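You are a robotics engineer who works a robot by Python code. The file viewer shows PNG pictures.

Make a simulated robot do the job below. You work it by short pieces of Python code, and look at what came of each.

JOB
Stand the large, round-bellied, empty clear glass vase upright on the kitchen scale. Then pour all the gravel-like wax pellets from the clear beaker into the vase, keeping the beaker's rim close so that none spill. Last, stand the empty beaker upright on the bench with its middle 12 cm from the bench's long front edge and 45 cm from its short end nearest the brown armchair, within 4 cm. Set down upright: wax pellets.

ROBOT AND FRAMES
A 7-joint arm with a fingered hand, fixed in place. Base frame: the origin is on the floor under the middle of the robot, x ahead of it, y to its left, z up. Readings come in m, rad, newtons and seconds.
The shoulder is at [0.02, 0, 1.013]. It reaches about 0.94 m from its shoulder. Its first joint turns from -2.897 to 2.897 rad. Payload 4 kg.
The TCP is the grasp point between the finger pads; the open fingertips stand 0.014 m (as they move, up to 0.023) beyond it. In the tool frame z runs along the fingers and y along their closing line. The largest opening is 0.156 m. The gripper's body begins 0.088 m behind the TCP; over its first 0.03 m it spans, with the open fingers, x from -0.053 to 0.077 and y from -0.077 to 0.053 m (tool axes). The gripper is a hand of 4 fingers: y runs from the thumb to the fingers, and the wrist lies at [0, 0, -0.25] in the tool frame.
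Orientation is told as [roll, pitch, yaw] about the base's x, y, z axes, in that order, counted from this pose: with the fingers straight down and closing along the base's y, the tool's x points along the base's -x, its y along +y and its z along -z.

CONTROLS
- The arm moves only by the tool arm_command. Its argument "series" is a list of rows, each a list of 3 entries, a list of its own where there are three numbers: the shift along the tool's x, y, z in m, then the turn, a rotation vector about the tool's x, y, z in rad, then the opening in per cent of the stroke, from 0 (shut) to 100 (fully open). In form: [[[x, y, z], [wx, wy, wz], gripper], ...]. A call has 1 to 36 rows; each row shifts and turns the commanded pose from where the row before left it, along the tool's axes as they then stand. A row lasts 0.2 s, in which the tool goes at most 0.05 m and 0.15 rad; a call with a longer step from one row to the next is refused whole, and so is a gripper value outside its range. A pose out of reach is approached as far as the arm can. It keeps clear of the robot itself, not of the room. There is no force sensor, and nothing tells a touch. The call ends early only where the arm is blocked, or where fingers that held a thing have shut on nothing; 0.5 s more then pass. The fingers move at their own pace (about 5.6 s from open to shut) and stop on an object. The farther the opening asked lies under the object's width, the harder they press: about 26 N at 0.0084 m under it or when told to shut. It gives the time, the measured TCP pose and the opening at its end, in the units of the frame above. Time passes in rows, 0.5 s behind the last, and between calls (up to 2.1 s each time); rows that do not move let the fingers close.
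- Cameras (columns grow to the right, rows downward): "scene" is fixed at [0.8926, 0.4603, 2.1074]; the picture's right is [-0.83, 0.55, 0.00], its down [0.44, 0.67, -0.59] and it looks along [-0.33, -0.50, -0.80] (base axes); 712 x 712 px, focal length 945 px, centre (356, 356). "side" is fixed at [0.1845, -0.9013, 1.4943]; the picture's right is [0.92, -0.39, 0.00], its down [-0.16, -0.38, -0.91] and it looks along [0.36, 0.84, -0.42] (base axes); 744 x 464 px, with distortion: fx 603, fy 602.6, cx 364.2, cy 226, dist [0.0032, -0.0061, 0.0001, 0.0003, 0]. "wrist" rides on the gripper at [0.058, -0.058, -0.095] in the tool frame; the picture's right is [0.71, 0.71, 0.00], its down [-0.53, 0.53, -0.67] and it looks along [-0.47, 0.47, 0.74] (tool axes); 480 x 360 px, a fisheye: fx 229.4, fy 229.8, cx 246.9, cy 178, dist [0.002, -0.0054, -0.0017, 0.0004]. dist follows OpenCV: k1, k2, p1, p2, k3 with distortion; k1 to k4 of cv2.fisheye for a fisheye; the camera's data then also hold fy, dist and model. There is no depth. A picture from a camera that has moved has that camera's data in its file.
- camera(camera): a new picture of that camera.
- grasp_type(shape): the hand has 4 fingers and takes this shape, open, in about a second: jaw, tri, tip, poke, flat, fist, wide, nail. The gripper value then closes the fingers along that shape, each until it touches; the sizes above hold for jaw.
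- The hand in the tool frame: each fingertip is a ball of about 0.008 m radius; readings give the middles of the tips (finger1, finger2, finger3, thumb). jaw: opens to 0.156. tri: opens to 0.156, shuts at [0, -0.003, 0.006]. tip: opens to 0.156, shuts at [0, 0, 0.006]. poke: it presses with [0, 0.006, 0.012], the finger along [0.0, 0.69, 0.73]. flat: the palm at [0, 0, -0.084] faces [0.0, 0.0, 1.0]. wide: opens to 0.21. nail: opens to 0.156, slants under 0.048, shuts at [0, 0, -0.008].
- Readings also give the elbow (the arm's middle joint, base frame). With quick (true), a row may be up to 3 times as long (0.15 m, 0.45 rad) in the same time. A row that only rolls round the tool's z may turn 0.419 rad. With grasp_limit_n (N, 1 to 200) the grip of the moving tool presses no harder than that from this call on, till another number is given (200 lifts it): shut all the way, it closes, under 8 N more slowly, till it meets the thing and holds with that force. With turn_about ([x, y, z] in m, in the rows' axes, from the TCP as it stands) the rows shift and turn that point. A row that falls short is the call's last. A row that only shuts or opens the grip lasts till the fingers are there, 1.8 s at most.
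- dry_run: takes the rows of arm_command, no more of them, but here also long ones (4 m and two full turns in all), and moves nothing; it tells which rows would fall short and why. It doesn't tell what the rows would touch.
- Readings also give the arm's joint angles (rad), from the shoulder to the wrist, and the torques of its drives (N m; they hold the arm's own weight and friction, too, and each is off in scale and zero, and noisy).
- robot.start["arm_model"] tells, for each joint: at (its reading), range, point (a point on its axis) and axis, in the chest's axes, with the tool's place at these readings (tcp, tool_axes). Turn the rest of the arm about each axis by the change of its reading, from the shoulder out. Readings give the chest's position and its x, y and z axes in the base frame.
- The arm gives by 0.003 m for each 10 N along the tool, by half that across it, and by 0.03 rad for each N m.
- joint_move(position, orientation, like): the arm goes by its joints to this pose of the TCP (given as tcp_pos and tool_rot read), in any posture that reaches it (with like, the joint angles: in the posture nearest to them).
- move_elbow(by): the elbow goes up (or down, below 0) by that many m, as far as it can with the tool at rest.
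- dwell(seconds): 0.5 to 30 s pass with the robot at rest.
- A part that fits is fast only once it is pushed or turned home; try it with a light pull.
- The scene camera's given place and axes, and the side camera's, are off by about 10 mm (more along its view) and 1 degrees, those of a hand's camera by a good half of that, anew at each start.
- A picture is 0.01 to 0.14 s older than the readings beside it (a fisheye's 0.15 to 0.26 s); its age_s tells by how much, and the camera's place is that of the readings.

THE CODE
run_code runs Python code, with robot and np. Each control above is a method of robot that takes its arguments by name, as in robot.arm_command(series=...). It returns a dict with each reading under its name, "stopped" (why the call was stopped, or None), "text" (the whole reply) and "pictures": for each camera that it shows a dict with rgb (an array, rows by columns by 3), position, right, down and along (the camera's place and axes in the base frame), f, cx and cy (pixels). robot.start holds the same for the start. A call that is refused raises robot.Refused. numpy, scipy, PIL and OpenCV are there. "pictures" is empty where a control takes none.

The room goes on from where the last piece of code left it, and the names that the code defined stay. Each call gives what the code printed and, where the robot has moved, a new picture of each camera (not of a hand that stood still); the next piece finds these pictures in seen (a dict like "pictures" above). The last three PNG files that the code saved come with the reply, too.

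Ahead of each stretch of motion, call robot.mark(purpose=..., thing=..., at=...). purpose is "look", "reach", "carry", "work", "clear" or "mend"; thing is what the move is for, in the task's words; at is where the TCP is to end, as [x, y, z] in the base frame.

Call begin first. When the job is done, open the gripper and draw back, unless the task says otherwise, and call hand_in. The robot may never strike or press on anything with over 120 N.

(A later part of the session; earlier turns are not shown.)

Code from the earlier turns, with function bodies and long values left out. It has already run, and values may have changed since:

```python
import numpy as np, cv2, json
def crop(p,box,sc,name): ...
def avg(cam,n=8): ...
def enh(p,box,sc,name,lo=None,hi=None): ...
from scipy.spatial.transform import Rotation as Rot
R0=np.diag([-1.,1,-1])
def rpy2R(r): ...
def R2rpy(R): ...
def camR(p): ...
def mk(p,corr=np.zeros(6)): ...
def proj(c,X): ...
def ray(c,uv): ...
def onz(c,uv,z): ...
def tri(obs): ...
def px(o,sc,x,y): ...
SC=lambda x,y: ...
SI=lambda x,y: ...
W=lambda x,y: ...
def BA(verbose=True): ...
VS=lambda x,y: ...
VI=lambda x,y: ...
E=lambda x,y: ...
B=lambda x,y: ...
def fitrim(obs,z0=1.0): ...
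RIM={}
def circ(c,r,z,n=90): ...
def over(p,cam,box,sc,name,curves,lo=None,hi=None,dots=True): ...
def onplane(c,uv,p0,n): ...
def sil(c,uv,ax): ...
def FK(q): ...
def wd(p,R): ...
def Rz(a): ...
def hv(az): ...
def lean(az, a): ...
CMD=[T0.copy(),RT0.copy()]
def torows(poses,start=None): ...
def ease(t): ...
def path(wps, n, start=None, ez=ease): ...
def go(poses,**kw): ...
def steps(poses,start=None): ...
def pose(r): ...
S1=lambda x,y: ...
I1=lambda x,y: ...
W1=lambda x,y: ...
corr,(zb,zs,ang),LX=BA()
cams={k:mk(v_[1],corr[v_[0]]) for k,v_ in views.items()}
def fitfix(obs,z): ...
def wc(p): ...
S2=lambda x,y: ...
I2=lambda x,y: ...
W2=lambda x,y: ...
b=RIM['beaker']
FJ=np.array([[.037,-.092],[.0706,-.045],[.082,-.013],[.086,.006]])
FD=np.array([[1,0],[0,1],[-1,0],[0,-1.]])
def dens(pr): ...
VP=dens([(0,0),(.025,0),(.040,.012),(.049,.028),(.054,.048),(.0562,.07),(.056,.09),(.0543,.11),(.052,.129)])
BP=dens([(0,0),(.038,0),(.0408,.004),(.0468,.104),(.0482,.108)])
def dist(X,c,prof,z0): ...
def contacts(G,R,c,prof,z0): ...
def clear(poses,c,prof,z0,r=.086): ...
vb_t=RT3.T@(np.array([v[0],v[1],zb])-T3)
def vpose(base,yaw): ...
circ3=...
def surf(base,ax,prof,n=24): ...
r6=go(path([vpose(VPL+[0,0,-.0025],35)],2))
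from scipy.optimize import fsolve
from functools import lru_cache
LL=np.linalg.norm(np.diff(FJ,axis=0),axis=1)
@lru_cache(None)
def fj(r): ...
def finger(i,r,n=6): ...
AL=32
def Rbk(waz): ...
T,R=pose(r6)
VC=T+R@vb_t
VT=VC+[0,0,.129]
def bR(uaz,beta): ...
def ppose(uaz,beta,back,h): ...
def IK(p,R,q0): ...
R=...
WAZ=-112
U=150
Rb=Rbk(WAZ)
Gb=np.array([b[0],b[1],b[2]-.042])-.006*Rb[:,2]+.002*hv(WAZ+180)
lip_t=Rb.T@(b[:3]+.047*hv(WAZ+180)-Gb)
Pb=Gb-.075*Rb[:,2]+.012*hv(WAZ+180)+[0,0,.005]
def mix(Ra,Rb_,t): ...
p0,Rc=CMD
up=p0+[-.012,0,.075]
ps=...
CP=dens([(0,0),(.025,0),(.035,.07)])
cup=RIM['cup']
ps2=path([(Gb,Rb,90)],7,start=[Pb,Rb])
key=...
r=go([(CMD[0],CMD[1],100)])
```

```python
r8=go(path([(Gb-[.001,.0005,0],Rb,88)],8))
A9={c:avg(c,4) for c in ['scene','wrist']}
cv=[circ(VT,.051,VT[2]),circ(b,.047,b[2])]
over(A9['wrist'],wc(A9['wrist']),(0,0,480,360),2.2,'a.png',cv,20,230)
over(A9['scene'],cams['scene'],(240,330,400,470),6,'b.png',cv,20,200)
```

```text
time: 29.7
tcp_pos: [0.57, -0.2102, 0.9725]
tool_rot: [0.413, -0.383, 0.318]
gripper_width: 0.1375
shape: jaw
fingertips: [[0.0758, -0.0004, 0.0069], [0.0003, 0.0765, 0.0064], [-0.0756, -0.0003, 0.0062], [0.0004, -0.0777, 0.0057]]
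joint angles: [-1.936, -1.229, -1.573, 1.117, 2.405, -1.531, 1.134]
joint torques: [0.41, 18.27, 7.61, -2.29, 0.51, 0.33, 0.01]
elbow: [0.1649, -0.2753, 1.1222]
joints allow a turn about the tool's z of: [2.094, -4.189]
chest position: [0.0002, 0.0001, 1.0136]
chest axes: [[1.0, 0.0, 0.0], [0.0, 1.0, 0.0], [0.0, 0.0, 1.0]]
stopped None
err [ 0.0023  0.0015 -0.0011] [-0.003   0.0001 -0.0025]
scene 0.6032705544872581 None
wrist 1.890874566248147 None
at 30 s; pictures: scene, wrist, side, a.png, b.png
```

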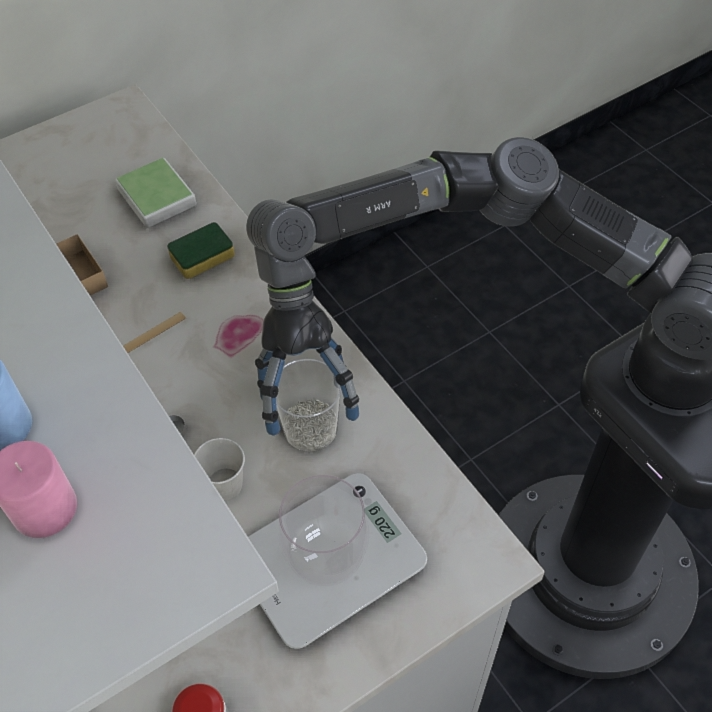

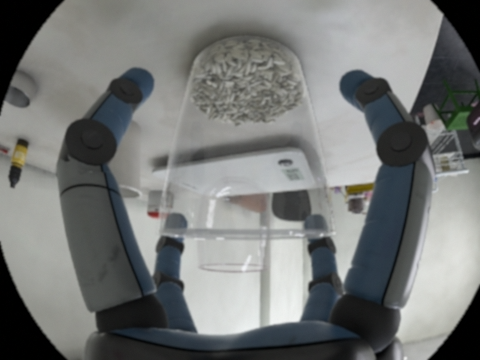

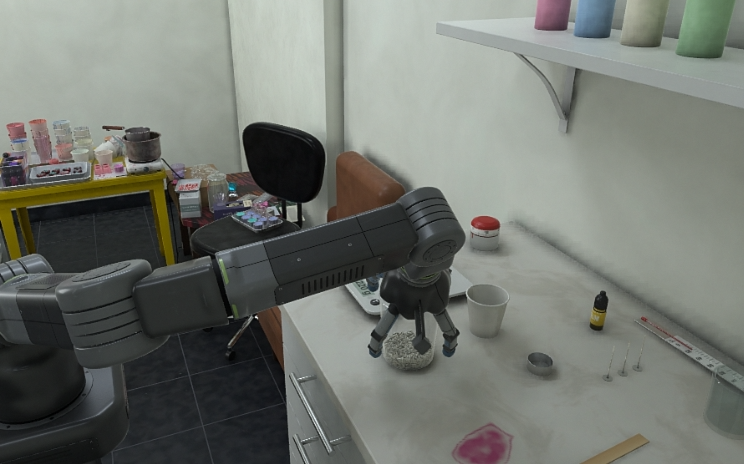

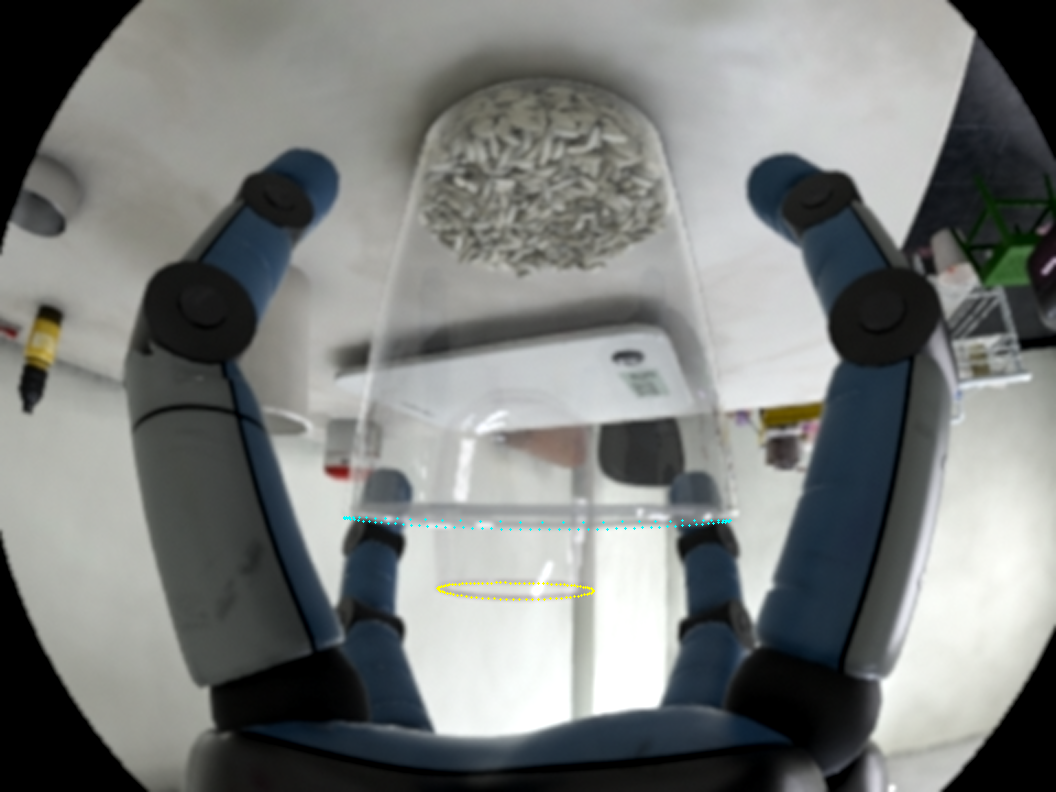

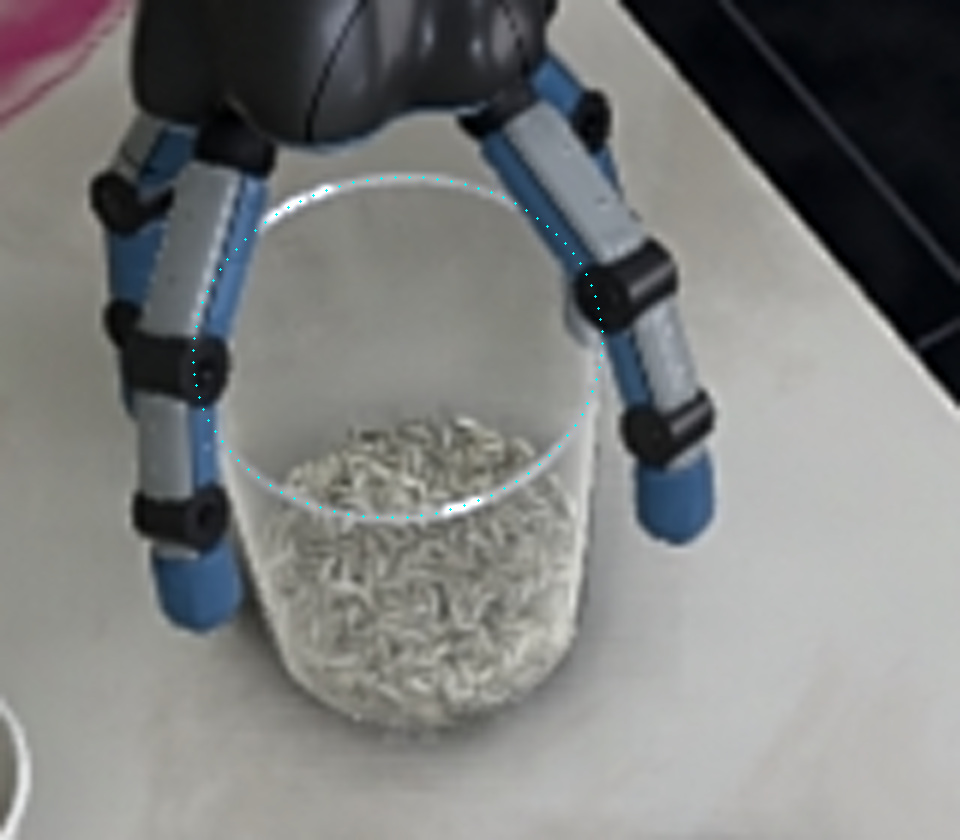

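```python
r9=go([(CMD[0],CMD[1],0)]*2,grasp_limit_n=15)
A10={c:avg(c,4) for c in ['scene','wrist']}
over(A10['wrist'],wc(A10['wrist']),(0,0,480,360),2.2,'a.png',cv,20,230)
over(A10['scene'],cams['scene'],(240,330,400,470),6,'b.png',cv,20,200)
```

```text
time: 32.5
tcp_pos: [0.5698, -0.2106, 0.9728]
tool_rot: [0.412, -0.381, 0.318]
gripper_width: 0.0901
shape: jaw
fingertips: [[0.0507, -0.0004, 0.0064], [-0.0001, 0.0509, 0.006], [-0.0532, -0.0012, 0.0056], [-0.0005, -0.055, 0.0065]]
joint angles: [-1.936, -1.227, -1.573, 1.117, 2.405, -1.531, 1.134]
joint torques: [-0.43, 19.06, 7.54, -2.45, 0.61, 0.29, 0.0]
elbow: [0.1635, -0.2728, 1.1239]
joints allow a turn about the tool's z of: [2.094, -4.189]
chest position: [0.0002, 0.0001, 1.0136]
chest axes: [[1.0, 0.0, 0.0], [0.0, 1.0, 0.0], [0.0, 0.0, 1.0]]
stopped None
err [ 0.0021  0.0011 -0.0008] [-0.0045  0.0017 -0.0029]
scene 0.6030551419032972 None
wrist 1.518354138639131 None
at 33 s; pictures: scene, wrist, side, a.png, b.png
```

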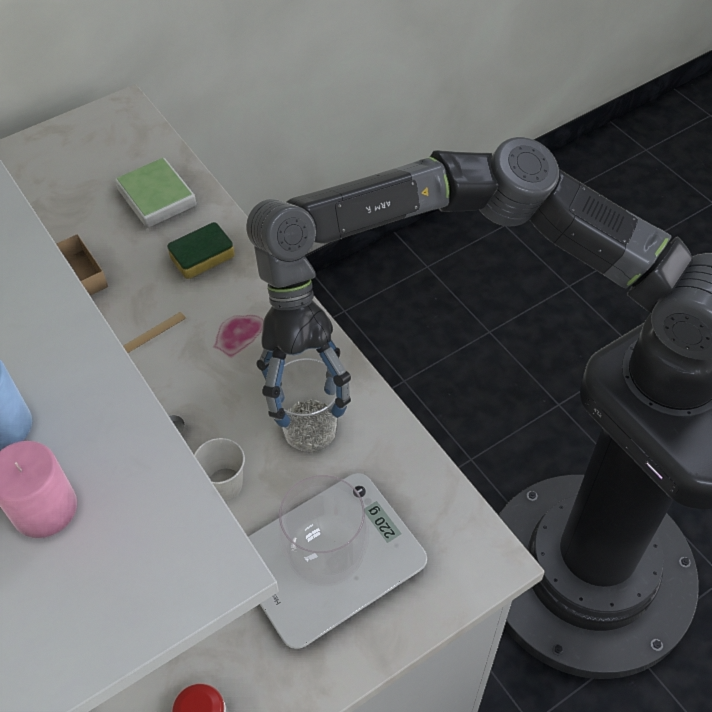

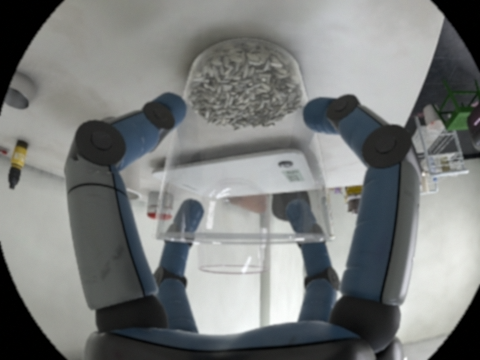

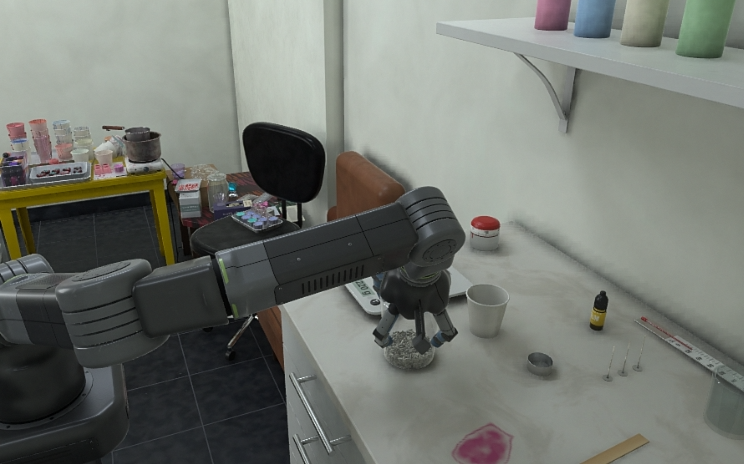

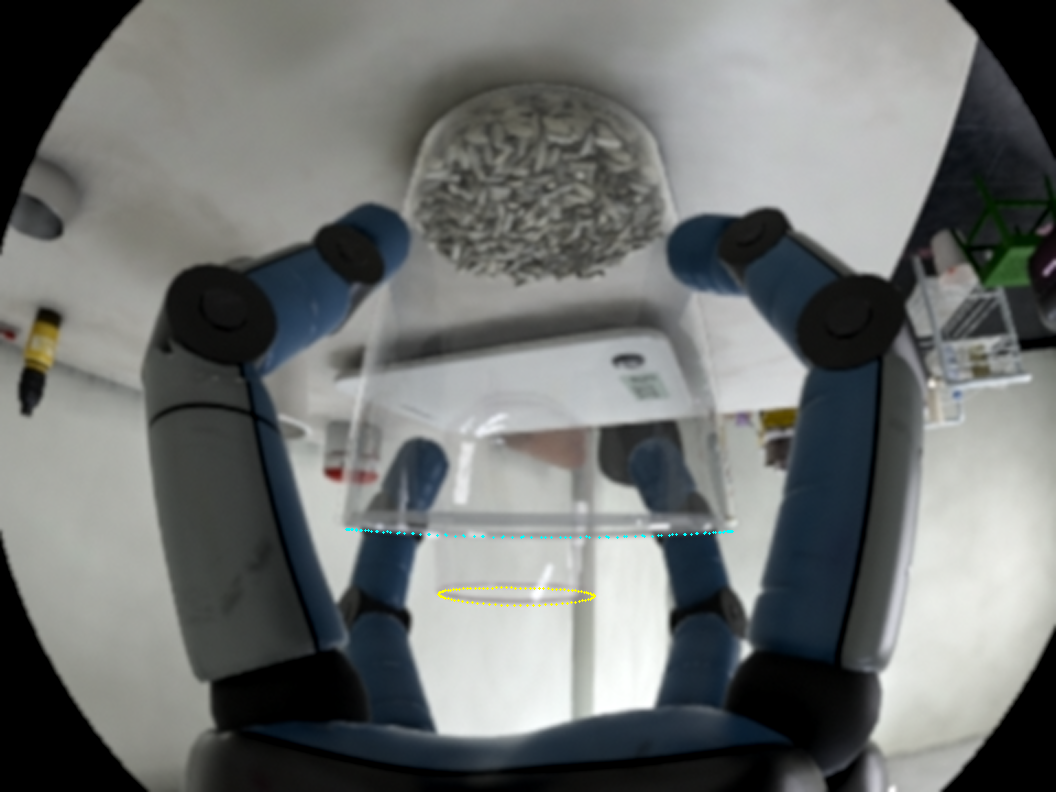

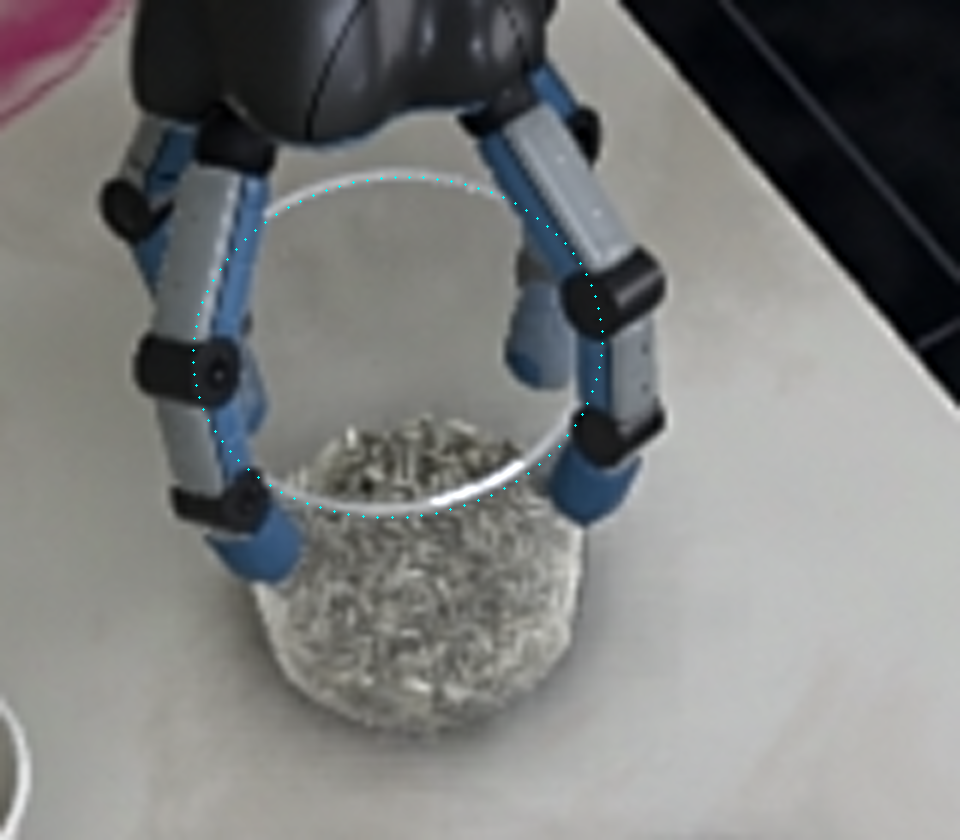

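```python
T9,RT9=pose(r9)
bb_t=RT9.T@(np.array([b[0],b[1],zb])-T9); bax_t=RT9.T@[0,0,1.]; lip_t=RT9.T@(b[:3]+.047*hv(WAZ+180)-T9)
Gb_cmd=CMD[0].copy()
PP=ppose(U,60,.022,.034)
robot.mark(purpose='carry',thing='clear beaker of wax pellets',at=PP[0].tolist())
r10=go(path([(CMD[0]+[0,0,.055],Rb,0)],7))
A11={c:avg(c,6) for c in ['scene','wrist']}
def bcurves(r):
    T,R=pose(r); return [circ(VT,.051,VT[2]),circ3(T+R@(bb_t+.1085*bax_t),R@bax_t,.047),circ3(T+R@(bb_t+.002*bax_t),R@bax_t,.040),(T+R@lip_t)[None]]
cv=bcurves(r10)
over(A11['wrist'],wc(A11['wrist']),(0,0,480,360),2.2,'a.png',cv,20,230)
over(A11['scene'],cams['scene'],(230,310,390,450),6,'b.png',cv,20,200)
```

```text
time: 34.3
tcp_pos: [0.5696, -0.2107, 1.0297]
tool_rot: [0.413, -0.381, 0.318]
gripper_width: 0.0901
shape: jaw
fingertips: [[0.0508, -0.0011, 0.0062], [0.001, 0.0509, 0.0056], [-0.0517, 0.0002, 0.0058], [-0.0005, -0.055, 0.0065]]
joint angles: [-1.991, -1.154, -1.557, 0.99, 2.452, -1.632, 1.136]
joint torques: [-0.19, 19.87, 7.74, -3.06, 0.72, 0.24, -0.03]
elbow: [0.1772, -0.2585, 1.1436]
joints allow a turn about the tool's z of: [1.92, -4.189]
chest position: [0.0002, 0.0001, 1.0136]
chest axes: [[1.0, 0.0, 0.0], [0.0, 1.0, 0.0], [0.0, 0.0, 1.0]]
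stopped None
err [0.0019 0.001  0.0011] [-0.0037  0.002  -0.0025]
scene 0.66347637518501 None
wrist 5.658486629029982 None
at 34 s; pictures: scene, wrist, side, a.png, b.png
```

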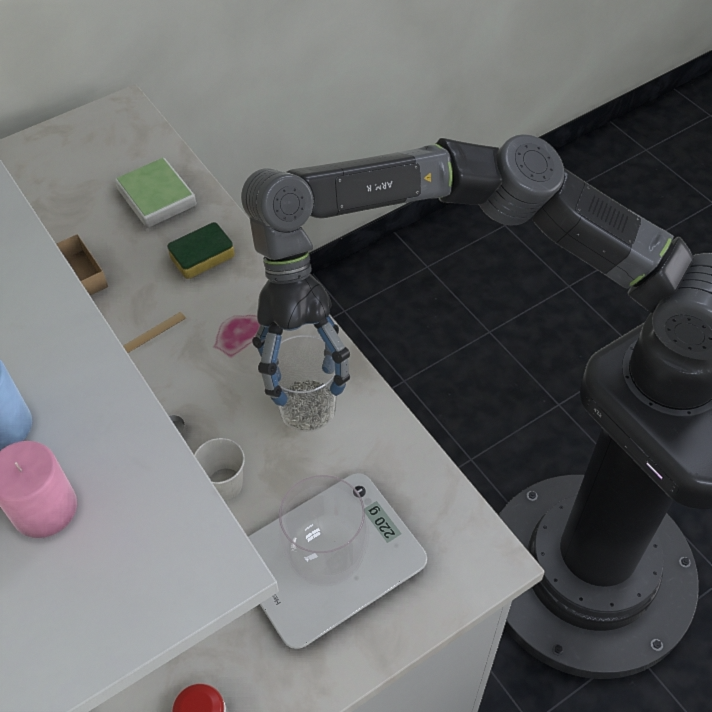

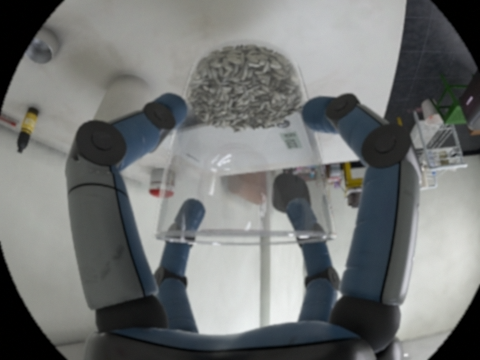

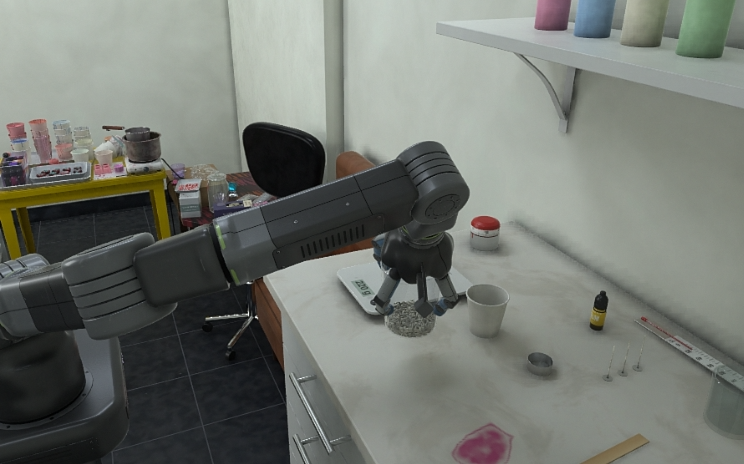

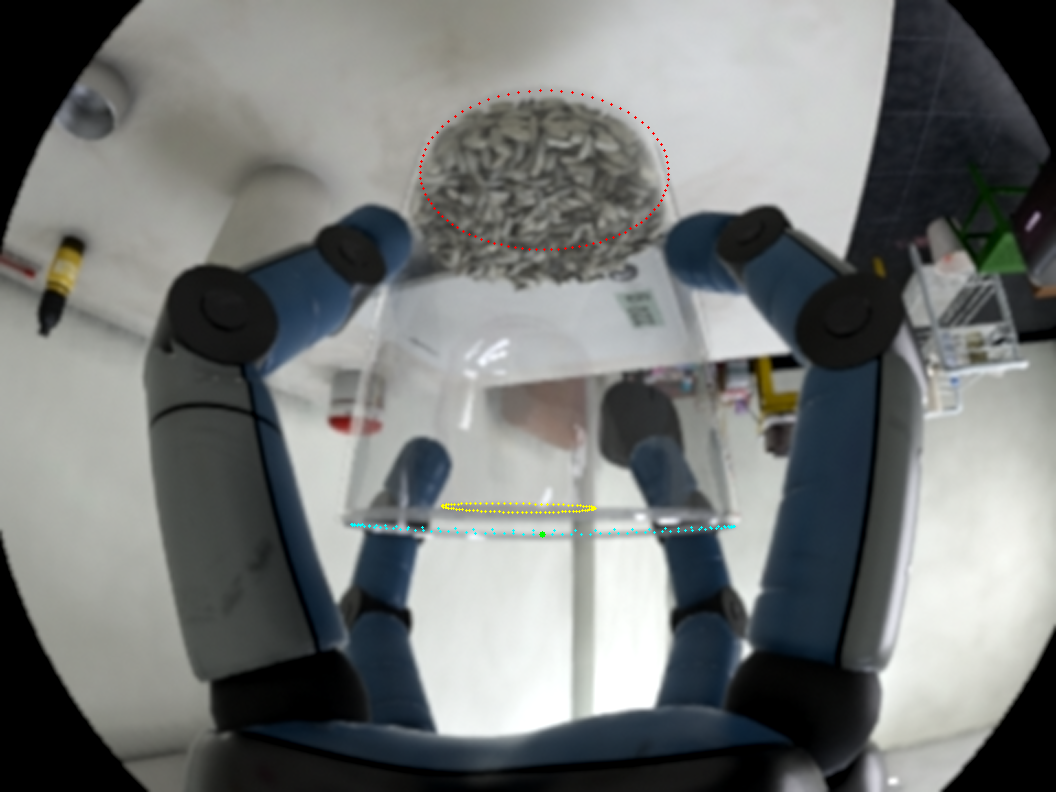

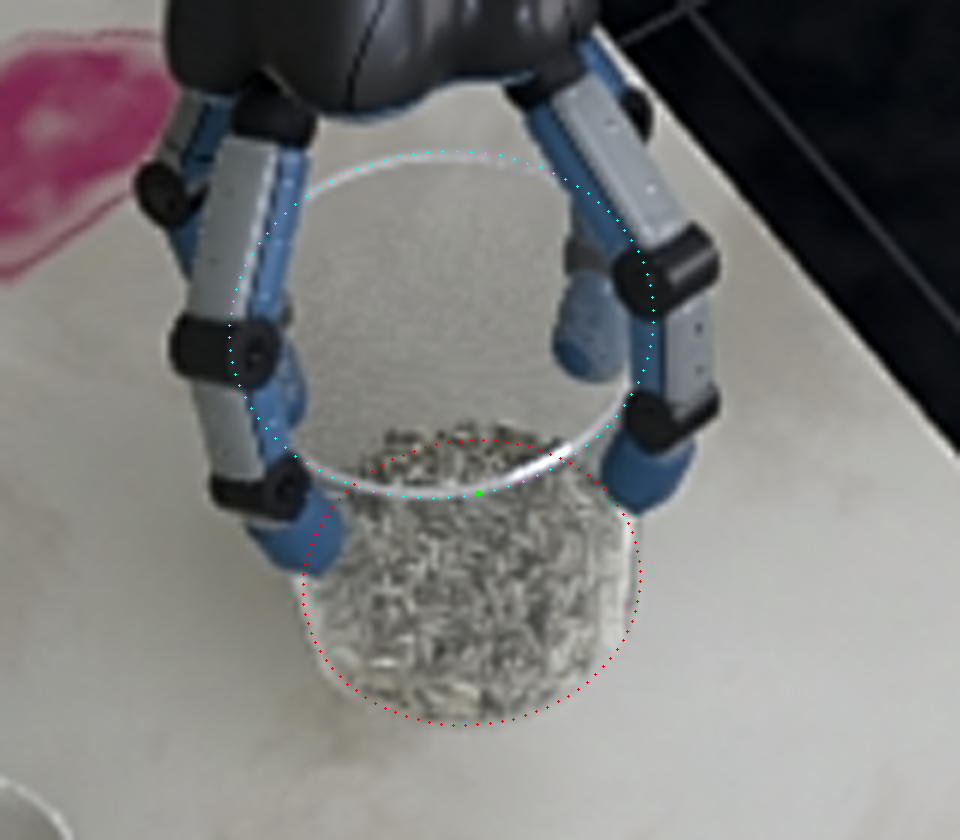

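```python
HF=np.vstack([finger(i,.055) for i in range(4)])
HB=np.vstack([circ3(np.array([0,0,z]),np.array([0,0,1.]),r_,36) for z,r_ in [(-.085,.052),(-.1,.053),(-.118,.05),(-.14,.04),(-.17,.04),(-.21,.05),(-.25,.055)]])
BS=surf(bb_t,bax_t,BP,48)
def report(ps):
    print('tilt  wd   beaker-vase finger-vase body-vase beaker-cup lip(rel)')
    for p,R,g in ps:
        print(np.array([np.degrees(np.arccos((R@bax_t)[2])),wd(p,R),dist(p+BS@R.T,VC,VP,zs).min(),dist(p+HF@R.T,VC,VP,zs).min()-.011,dist(p+HB@R.T,VC,VP,zs).min(),dist(p+BS@R.T,cup,CP,zb).min(),*(p+R@lip_t-VT)]).round(3))
PP=ppose(U,62,.024,.033)
ps=path([(np.array([.605,-.185,1.085]),mix(Rb,PP[1],.3),0),(np.array([.685,-.115,1.118]),mix(Rb,PP[1],.72),0),PP],24)
report(ps); print(steps(ps))
from scipy.interpolate import PchipInterpolator as PC
PB=PC([62,80,95,110,122,135],[[.024,.033],[.018,.021],[.016,.016],[.016,.016],[.015,.019],[.013,.032]])
def pour(betas): return [ppose(U,be,*PB(be)) for be in betas]
pp=pour(np.linspace(68,135,12)); report(pp)
print(robot.dry_run(series=torows(ps+pp))['text'])
```

```text
tilt  wd   beaker-vase finger-vase body-vase beaker-cup lip(rel)
[ 0.199  0.642  0.114  0.114  0.181  0.076 -0.078 -0.147  0.018]
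[ 0.999  0.644  0.113  0.112  0.18   0.074 -0.077 -0.146  0.021]
[ 2.464  0.647  0.111  0.109  0.179  0.071 -0.077 -0.143  0.025]
[ 4.483  0.651  0.108  0.105  0.177  0.067 -0.076 -0.139  0.03 ]
[ 7.01   0.656  0.104  0.1    0.175  0.063 -0.074 -0.134  0.036]
[ 9.99   0.661  0.1    0.094  0.173  0.06  -0.072 -0.128  0.043]
[13.358  0.667  0.095  0.088  0.17   0.058 -0.07  -0.122  0.049]
[17.038  0.672  0.09   0.082  0.167  0.058 -0.067 -0.115  0.055]
[20.948  0.676  0.084  0.075  0.163  0.059 -0.062 -0.107  0.058]
[24.995  0.681  0.075  0.068  0.159  0.062 -0.057 -0.098  0.061]
[29.103  0.685  0.066  0.062  0.155  0.066 -0.05  -0.089  0.064]
[33.199  0.69   0.058  0.058  0.151  0.07  -0.042 -0.079  0.065]
[37.218  0.693  0.05   0.055  0.148  0.072 -0.033 -0.069  0.066]
[41.095  0.695  0.043  0.053  0.144  0.074 -0.025 -0.06   0.065]
[44.774  0.696  0.039  0.051  0.139  0.075 -0.017 -0.051  0.063]
[48.195  0.694  0.035  0.047  0.134  0.078 -0.01  -0.044  0.059]
[51.294  0.692  0.031  0.042  0.129  0.081 -0.004 -0.037  0.055]
[54.027  0.689  0.029  0.037  0.125  0.084  0.002 -0.03   0.05 ]
[56.365  0.687  0.028  0.033  0.121  0.088  0.008 -0.025  0.046]
[58.29   0.684  0.028  0.029  0.117  0.092  0.012 -0.02   0.042]
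[59.791  0.681  0.028  0.026  0.115  0.096  0.016 -0.017  0.038]
[60.864  0.68   0.028  0.024  0.113  0.098  0.019 -0.014  0.035]
[61.507  0.678  0.027  0.023  0.111  0.1    0.02  -0.013  0.034]
[61.721  0.678  0.026  0.023  0.111  0.101  0.021 -0.012  0.033]
(np.float64(0.018215696665545563), np.float64(0.11136955387768842))
tilt  wd   beaker-vase finger-vase body-vase beaker-cup lip(rel)
[67.721  0.651  0.024  0.02   0.102  0.105  0.019 -0.011  0.028]
[73.812  0.625  0.023  0.018  0.091  0.111  0.017 -0.01   0.024]
[79.903  0.599  0.023  0.017  0.081  0.117  0.016 -0.009  0.021]
[85.994  0.574  0.023  0.017  0.071  0.124  0.015 -0.008  0.018]
[92.085  0.551  0.024  0.017  0.062  0.132  0.014 -0.008  0.016]
[98.176  0.531  0.026  0.019  0.055  0.141  0.014 -0.008  0.016]
[104.267   0.512   0.028   0.019   0.047   0.148   0.014  -0.008   0.016]
[110.358   0.495   0.03    0.019   0.04    0.154   0.014  -0.008   0.016]
[116.449   0.48    0.032   0.02    0.034   0.16    0.013  -0.008   0.017]
[122.54    0.468   0.034   0.019   0.029   0.164   0.013  -0.007   0.019]
[128.63    0.46    0.038   0.02    0.026   0.167   0.012  -0.007   0.024]
[134.721   0.454   0.044   0.023   0.026   0.173   0.011  -0.006   0.032]
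would fall short: row 14 (row 14: the arm is stretched; short by 0.011 m and 0.052 rad; another posture of the arm reaches the last pose)
fingertips at the last pose, as now bent (base frame): [[0.65, -0.051, 1.179], [0.664, -0.061, 1.108], [0.701, 0.003, 1.107], [0.687, 0.013, 1.181]]
at 34 s; pictures: scene, wrist, side
```

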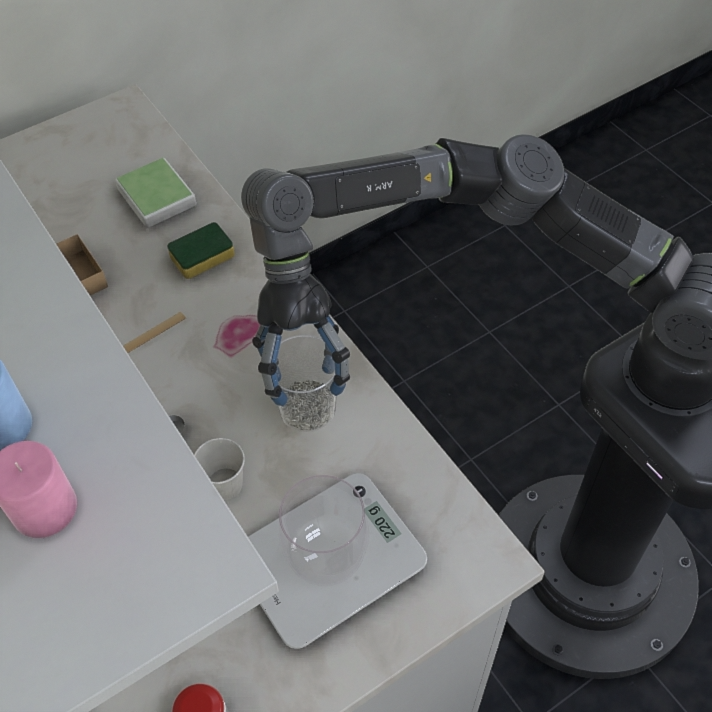

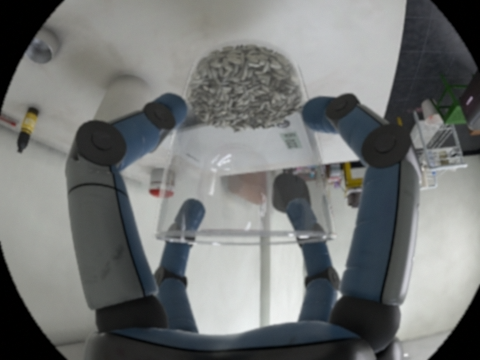

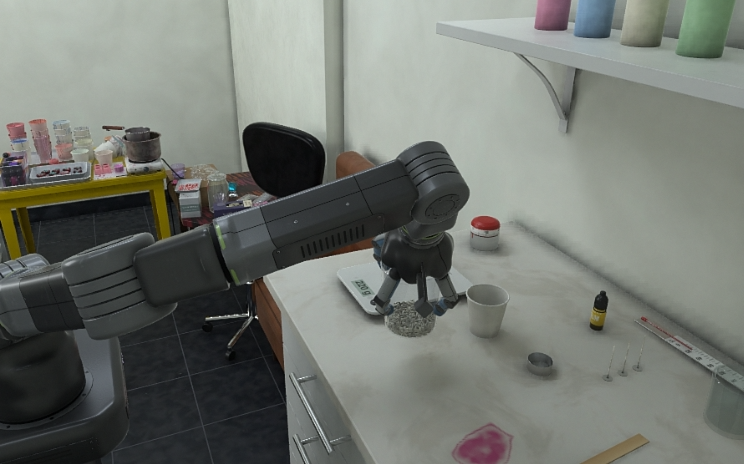

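```python
PB=PC([62,80,95,110,122,135],[[.021,.032],[.017,.020],[.015,.015],[.015,.015],[.014,.018],[.012,.030]])
PP=pour([65])[0]
ps=path([(np.array([.595,-.18,1.078]),mix(Rb,PP[1],.3),0),(np.array([.667,-.113,1.112]),mix(Rb,PP[1],.72),0),PP],24)
report(ps[5::2]); print(steps(ps))
pp=pour(np.linspace(68,135,12))
d=robot.dry_run(series=torows(ps+pp))['text']; print(d)
```

```text
tilt  wd   beaker-vase finger-vase body-vase beaker-cup lip(rel)
[10.97   0.653  0.097  0.09   0.168  0.063 -0.078 -0.124  0.038]
[18.628  0.658  0.085  0.075  0.16   0.06  -0.075 -0.108  0.048]
[27.233  0.662  0.07   0.059  0.151  0.063 -0.068 -0.09   0.053]
[36.098  0.667  0.051  0.048  0.144  0.072 -0.056 -0.071  0.057]
[44.454  0.669  0.035  0.045  0.136  0.075 -0.04  -0.054  0.056]
[51.674  0.667  0.025  0.041  0.124  0.076 -0.024 -0.039  0.05 ]
[57.399  0.665  0.021  0.031  0.116  0.083 -0.008 -0.027  0.043]
[61.487  0.664  0.022  0.024  0.11   0.093  0.005 -0.018  0.036]
[63.917  0.663  0.026  0.021  0.106  0.1    0.014 -0.012  0.031]
[64.721  0.662  0.025  0.02   0.105  0.102  0.018 -0.01   0.03 ]
(np.float64(0.017262004581122804), np.float64(0.11675526367580603))
every row is in reach
fingertips at the last pose, as now bent (base frame): [[0.649, -0.051, 1.177], [0.663, -0.06, 1.107], [0.7, 0.003, 1.105], [0.686, 0.014, 1.179]]
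at 34 s; pictures: scene, wrist, side
```

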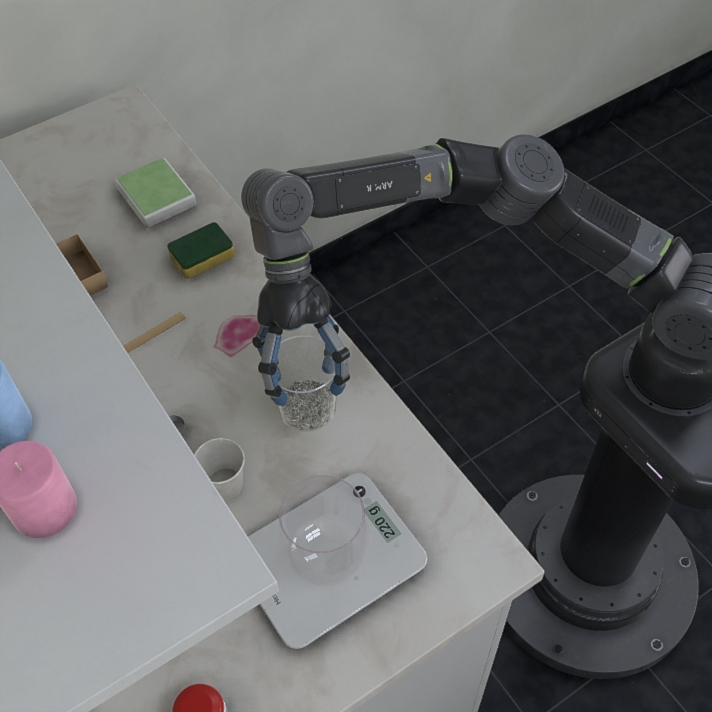

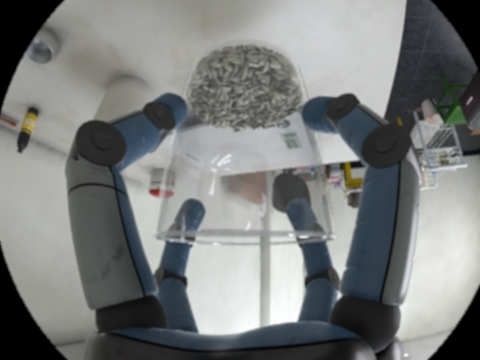

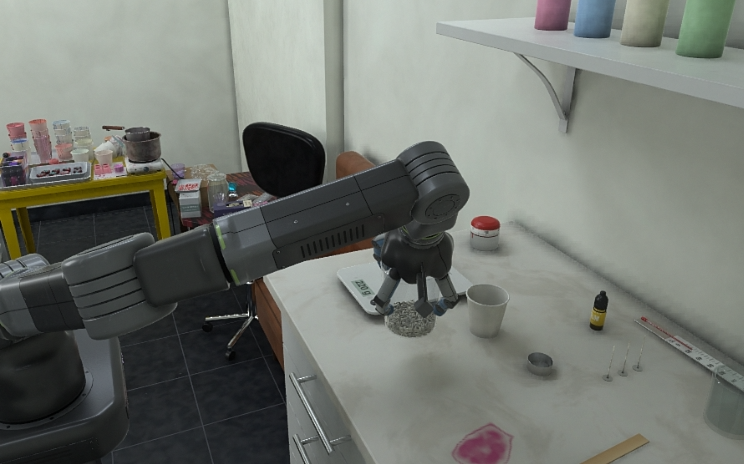

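```python
ps=path([(np.array([.595,-.18,1.079]),mix(Rb,PP[1],.3),0),(np.array([.669,-.114,1.114]),mix(Rb,PP[1],.72),0),PP],27)
carry_ps=ps
d=robot.dry_run(series=torows(ps+pp[::2]))['text']; print(d)
if d.startswith('every'):
    robot.mark(purpose='carry',thing='clear beaker of wax pellets',at=PP[0].tolist())
    r11=go(ps)
    def show(r):
        A={c:avg(c,4) for c in ['scene','wrist','side']}
        cv=bcurves(r); T,R=pose(r); print('lip',(T+R@lip_t-VT).round(4),'tilt',np.degrees(np.arccos((R@bax_t)[2])))
        over(A['wrist'],wc(A['wrist']),(0,0,480,360),2.2,'a.png',cv,20,230)
        over(A['scene'],cams['scene'],(210,420,430,620),4.5,'b.png',cv,20,200)
        over(A['side'],cams['side'],(320,110,520,320),5,'c.png',cv,20,200)
        return A
    A12=show(r11)
```

```text
every row is in reach
fingertips at the last pose, as now bent (base frame): [[0.659, -0.057, 1.17], [0.666, -0.062, 1.098], [0.703, 0.001, 1.097], [0.696, 0.008, 1.172]]
time: 40.1
tcp_pos: [0.7294, -0.0556, 1.105]
tool_rot: [-0.434, 0.398, 1.746]
gripper_width: 0.09
shape: jaw
fingertips: [[0.0508, -0.0011, 0.0062], [-0.0002, 0.0511, 0.0059], [-0.0517, 0.0002, 0.0058], [-0.0005, -0.055, 0.0065]]
joint angles: [-2.683, -0.946, -1.794, 0.822, 1.733, -1.464, 0.077]
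joint torques: [-0.59, 19.97, 5.13, -4.47, -0.68, 0.72, 0.0]
elbow: [0.2768, -0.0835, 1.1961]
joints allow a turn about the tool's z of: [2.967, -2.967]
chest position: [0.0002, 0.0001, 1.0136]
chest axes: [[1.0, 0.0, 0.0], [0.0, 1.0, 0.0], [0.0, 0.0, 1.0]]
stopped None
err [ 0.002   0.0006 -0.0003] [-0.0021 -0.0037  0.0023]
scene 0.6167452708821111 None
wrist 4.981876149284886 None
side 0.630120594081649 None
lip [ 0.0196 -0.0097  0.029 ] tilt 64.96202428845505
at 41 s; pictures: scene, wrist, side, a.png, b.png, c.png
```

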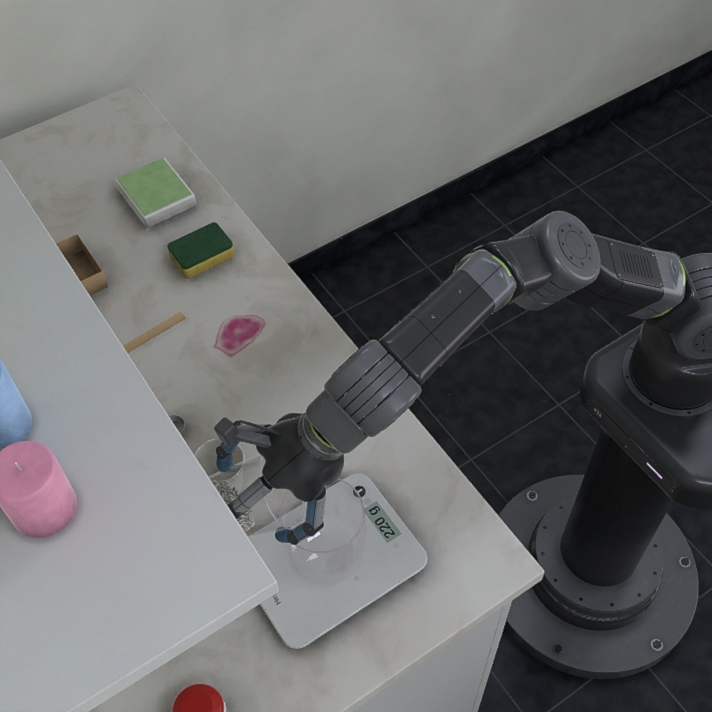

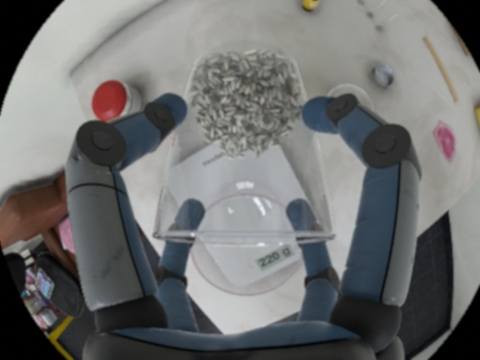

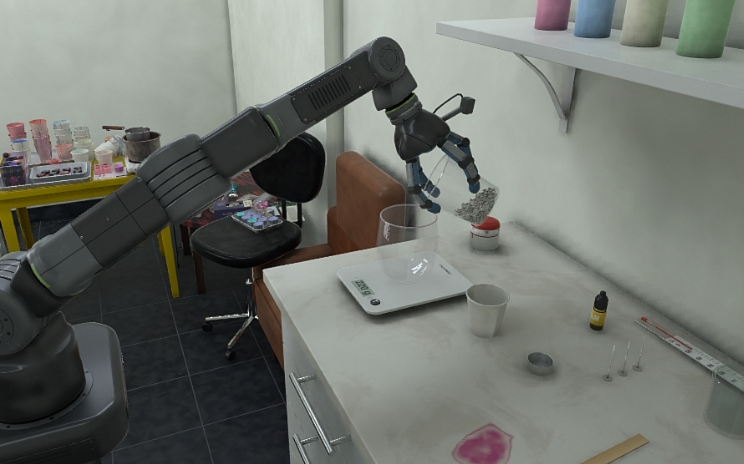

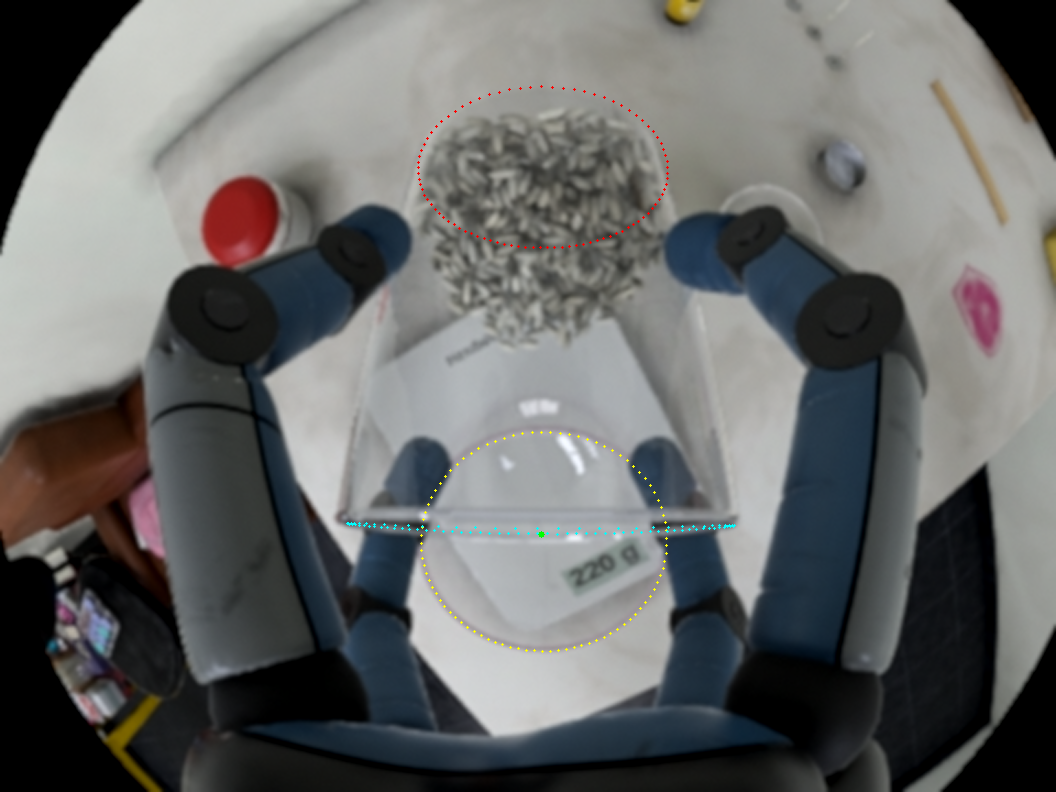

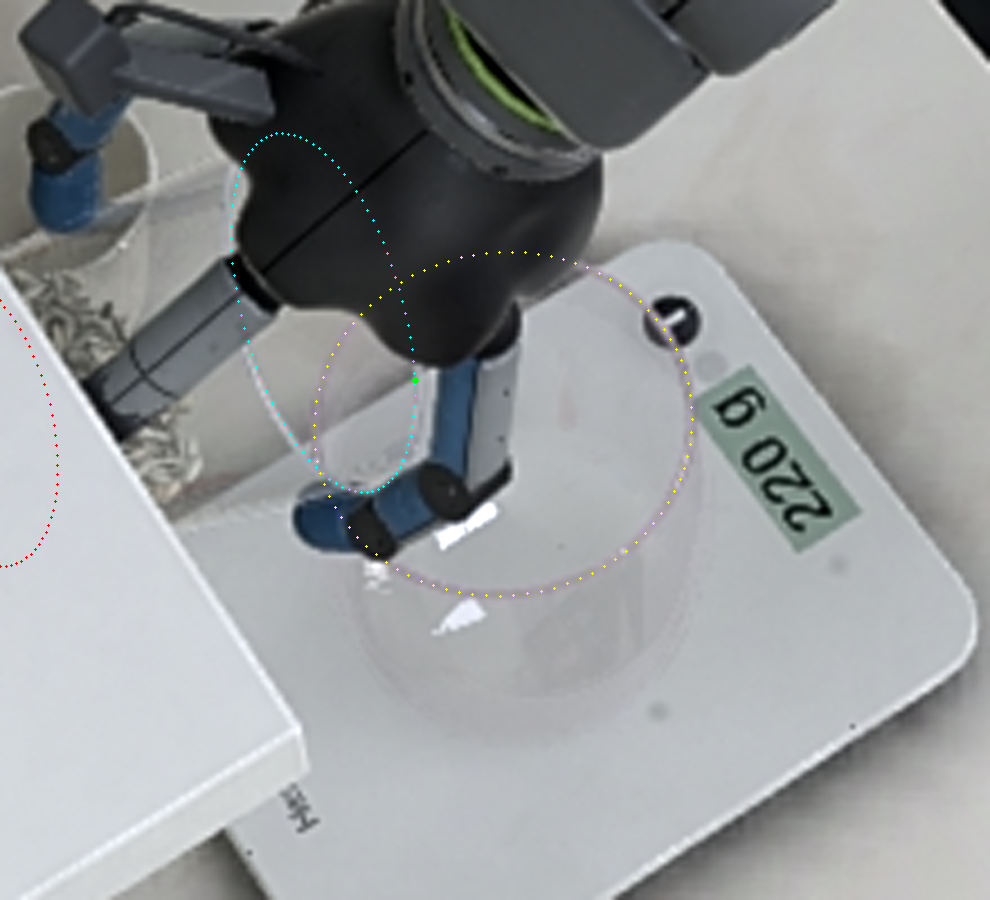

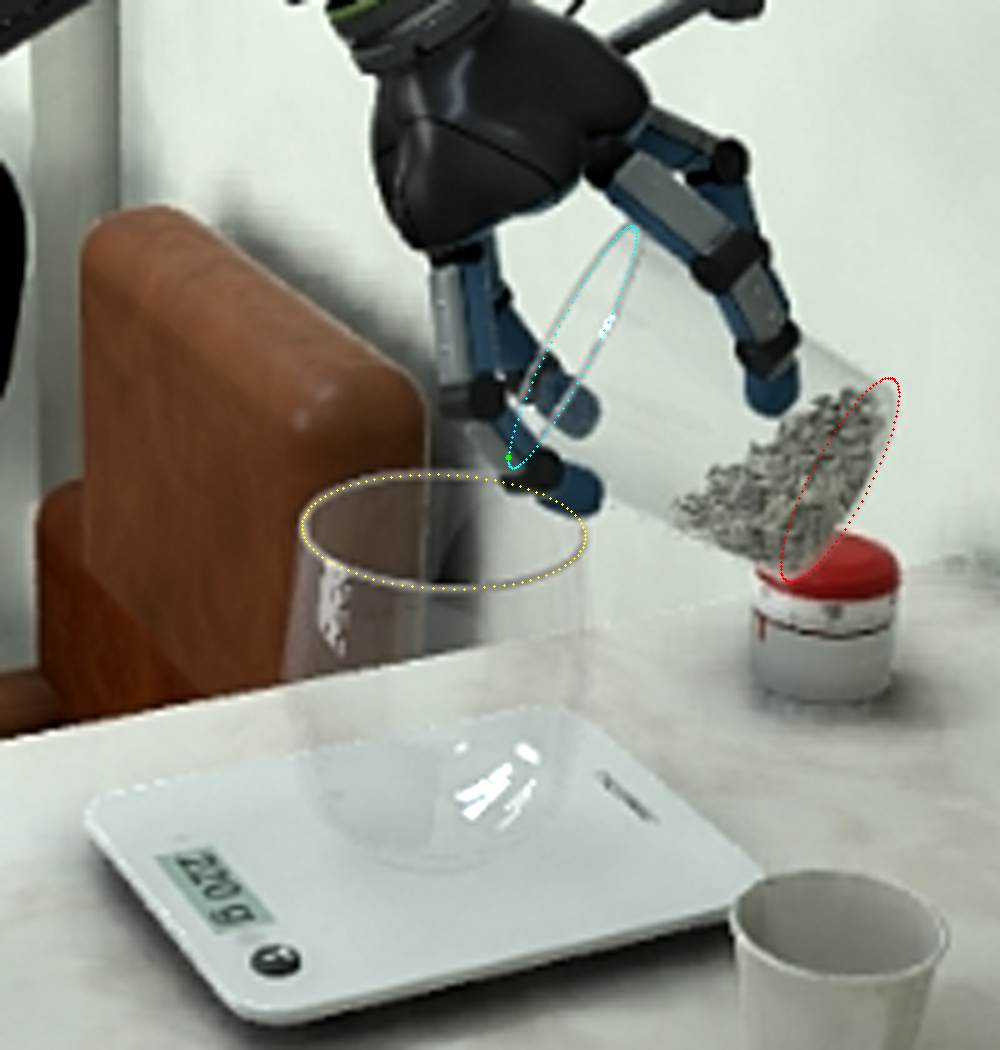

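```python
PB=PC([62,65,80,95,110,122,135,142],[[.021,.032],[.0202,.0296],[.016,.019],[.013,.013],[.013,.013],[.012,.016],[.010,.026],[.009,.035]])
ps=pour(65+(98-65)*ease(np.arange(1,19)/18))
rest=pour(np.linspace(102,140,8)); report(ps[-1:]+rest)
d=robot.dry_run(series=torows(ps+rest))['text']; print(d)
if d.startswith('every'):
    robot.mark(purpose='work',thing='pour wax pellets from the clear beaker into the vase',at=pour([132])[0][0].tolist())
    r12=go(ps); A13=show(r12)
```

```text
tilt  wd   beaker-vase finger-vase body-vase beaker-cup lip(rel)
[97.721  0.529  0.025  0.016  0.052  0.138  0.011 -0.007  0.013]
[101.721   0.516   0.026   0.016   0.048   0.144   0.011  -0.006   0.013]
[107.15    0.5     0.028   0.016   0.041   0.149   0.011  -0.006   0.013]
[112.578   0.486   0.03    0.017   0.035   0.155   0.011  -0.006   0.013]
[118.007   0.474   0.031   0.017   0.031   0.16    0.011  -0.006   0.015]
[123.436   0.464   0.033   0.016   0.027   0.164   0.01   -0.006   0.017]
[128.864   0.457   0.035   0.016   0.024   0.167   0.009  -0.005   0.021]
[134.293   0.452   0.039   0.017   0.023   0.171   0.009  -0.005   0.026]
[139.721   0.449   0.044   0.02    0.022   0.175   0.008  -0.005   0.032]
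every row is in reach
fingertips at the last pose, as now bent (base frame): [[0.64, -0.045, 1.177], [0.659, -0.057, 1.108], [0.695, 0.006, 1.108], [0.676, 0.02, 1.179]]
time: 44.4
tcp_pos: [0.7022, -0.0407, 1.1141]
tool_rot: [-1.006, 0.707, 1.435]
gripper_width: 0.0895
shape: jaw
fingertips: [[0.0513, -0.0002, 0.006], [0.0005, 0.0529, 0.0055], [-0.0532, -0.0004, 0.0064], [0.0003, -0.0539, 0.0059]]
joint angles: [-2.384, -0.665, -1.852, 1.618, 1.286, -1.1, 0.81]
joint torques: [-0.6, 14.09, 5.39, -7.45, -1.23, -0.08, 0.01]
elbow: [0.1954, -0.1178, 1.2603]
joints allow a turn about the tool's z of: [2.618, -3.84]
chest position: [0.0002, 0.0001, 1.0136]
chest axes: [[1.0, 0.0, 0.0], [0.0, 1.0, 0.0], [0.0, 0.0, 1.0]]
stopped None
err [0.0012 0.0003 0.0001] [-0.0044  0.0028 -0.0004]
scene 0.643499090679395 None
wrist 6.557896787328572 None
side 0.6293082640216265 None
lip [ 0.0123 -0.0065  0.0131] tilt 97.70733123543509
at 46 s; pictures: scene, wrist, side, a.png, b.png, c.png
```

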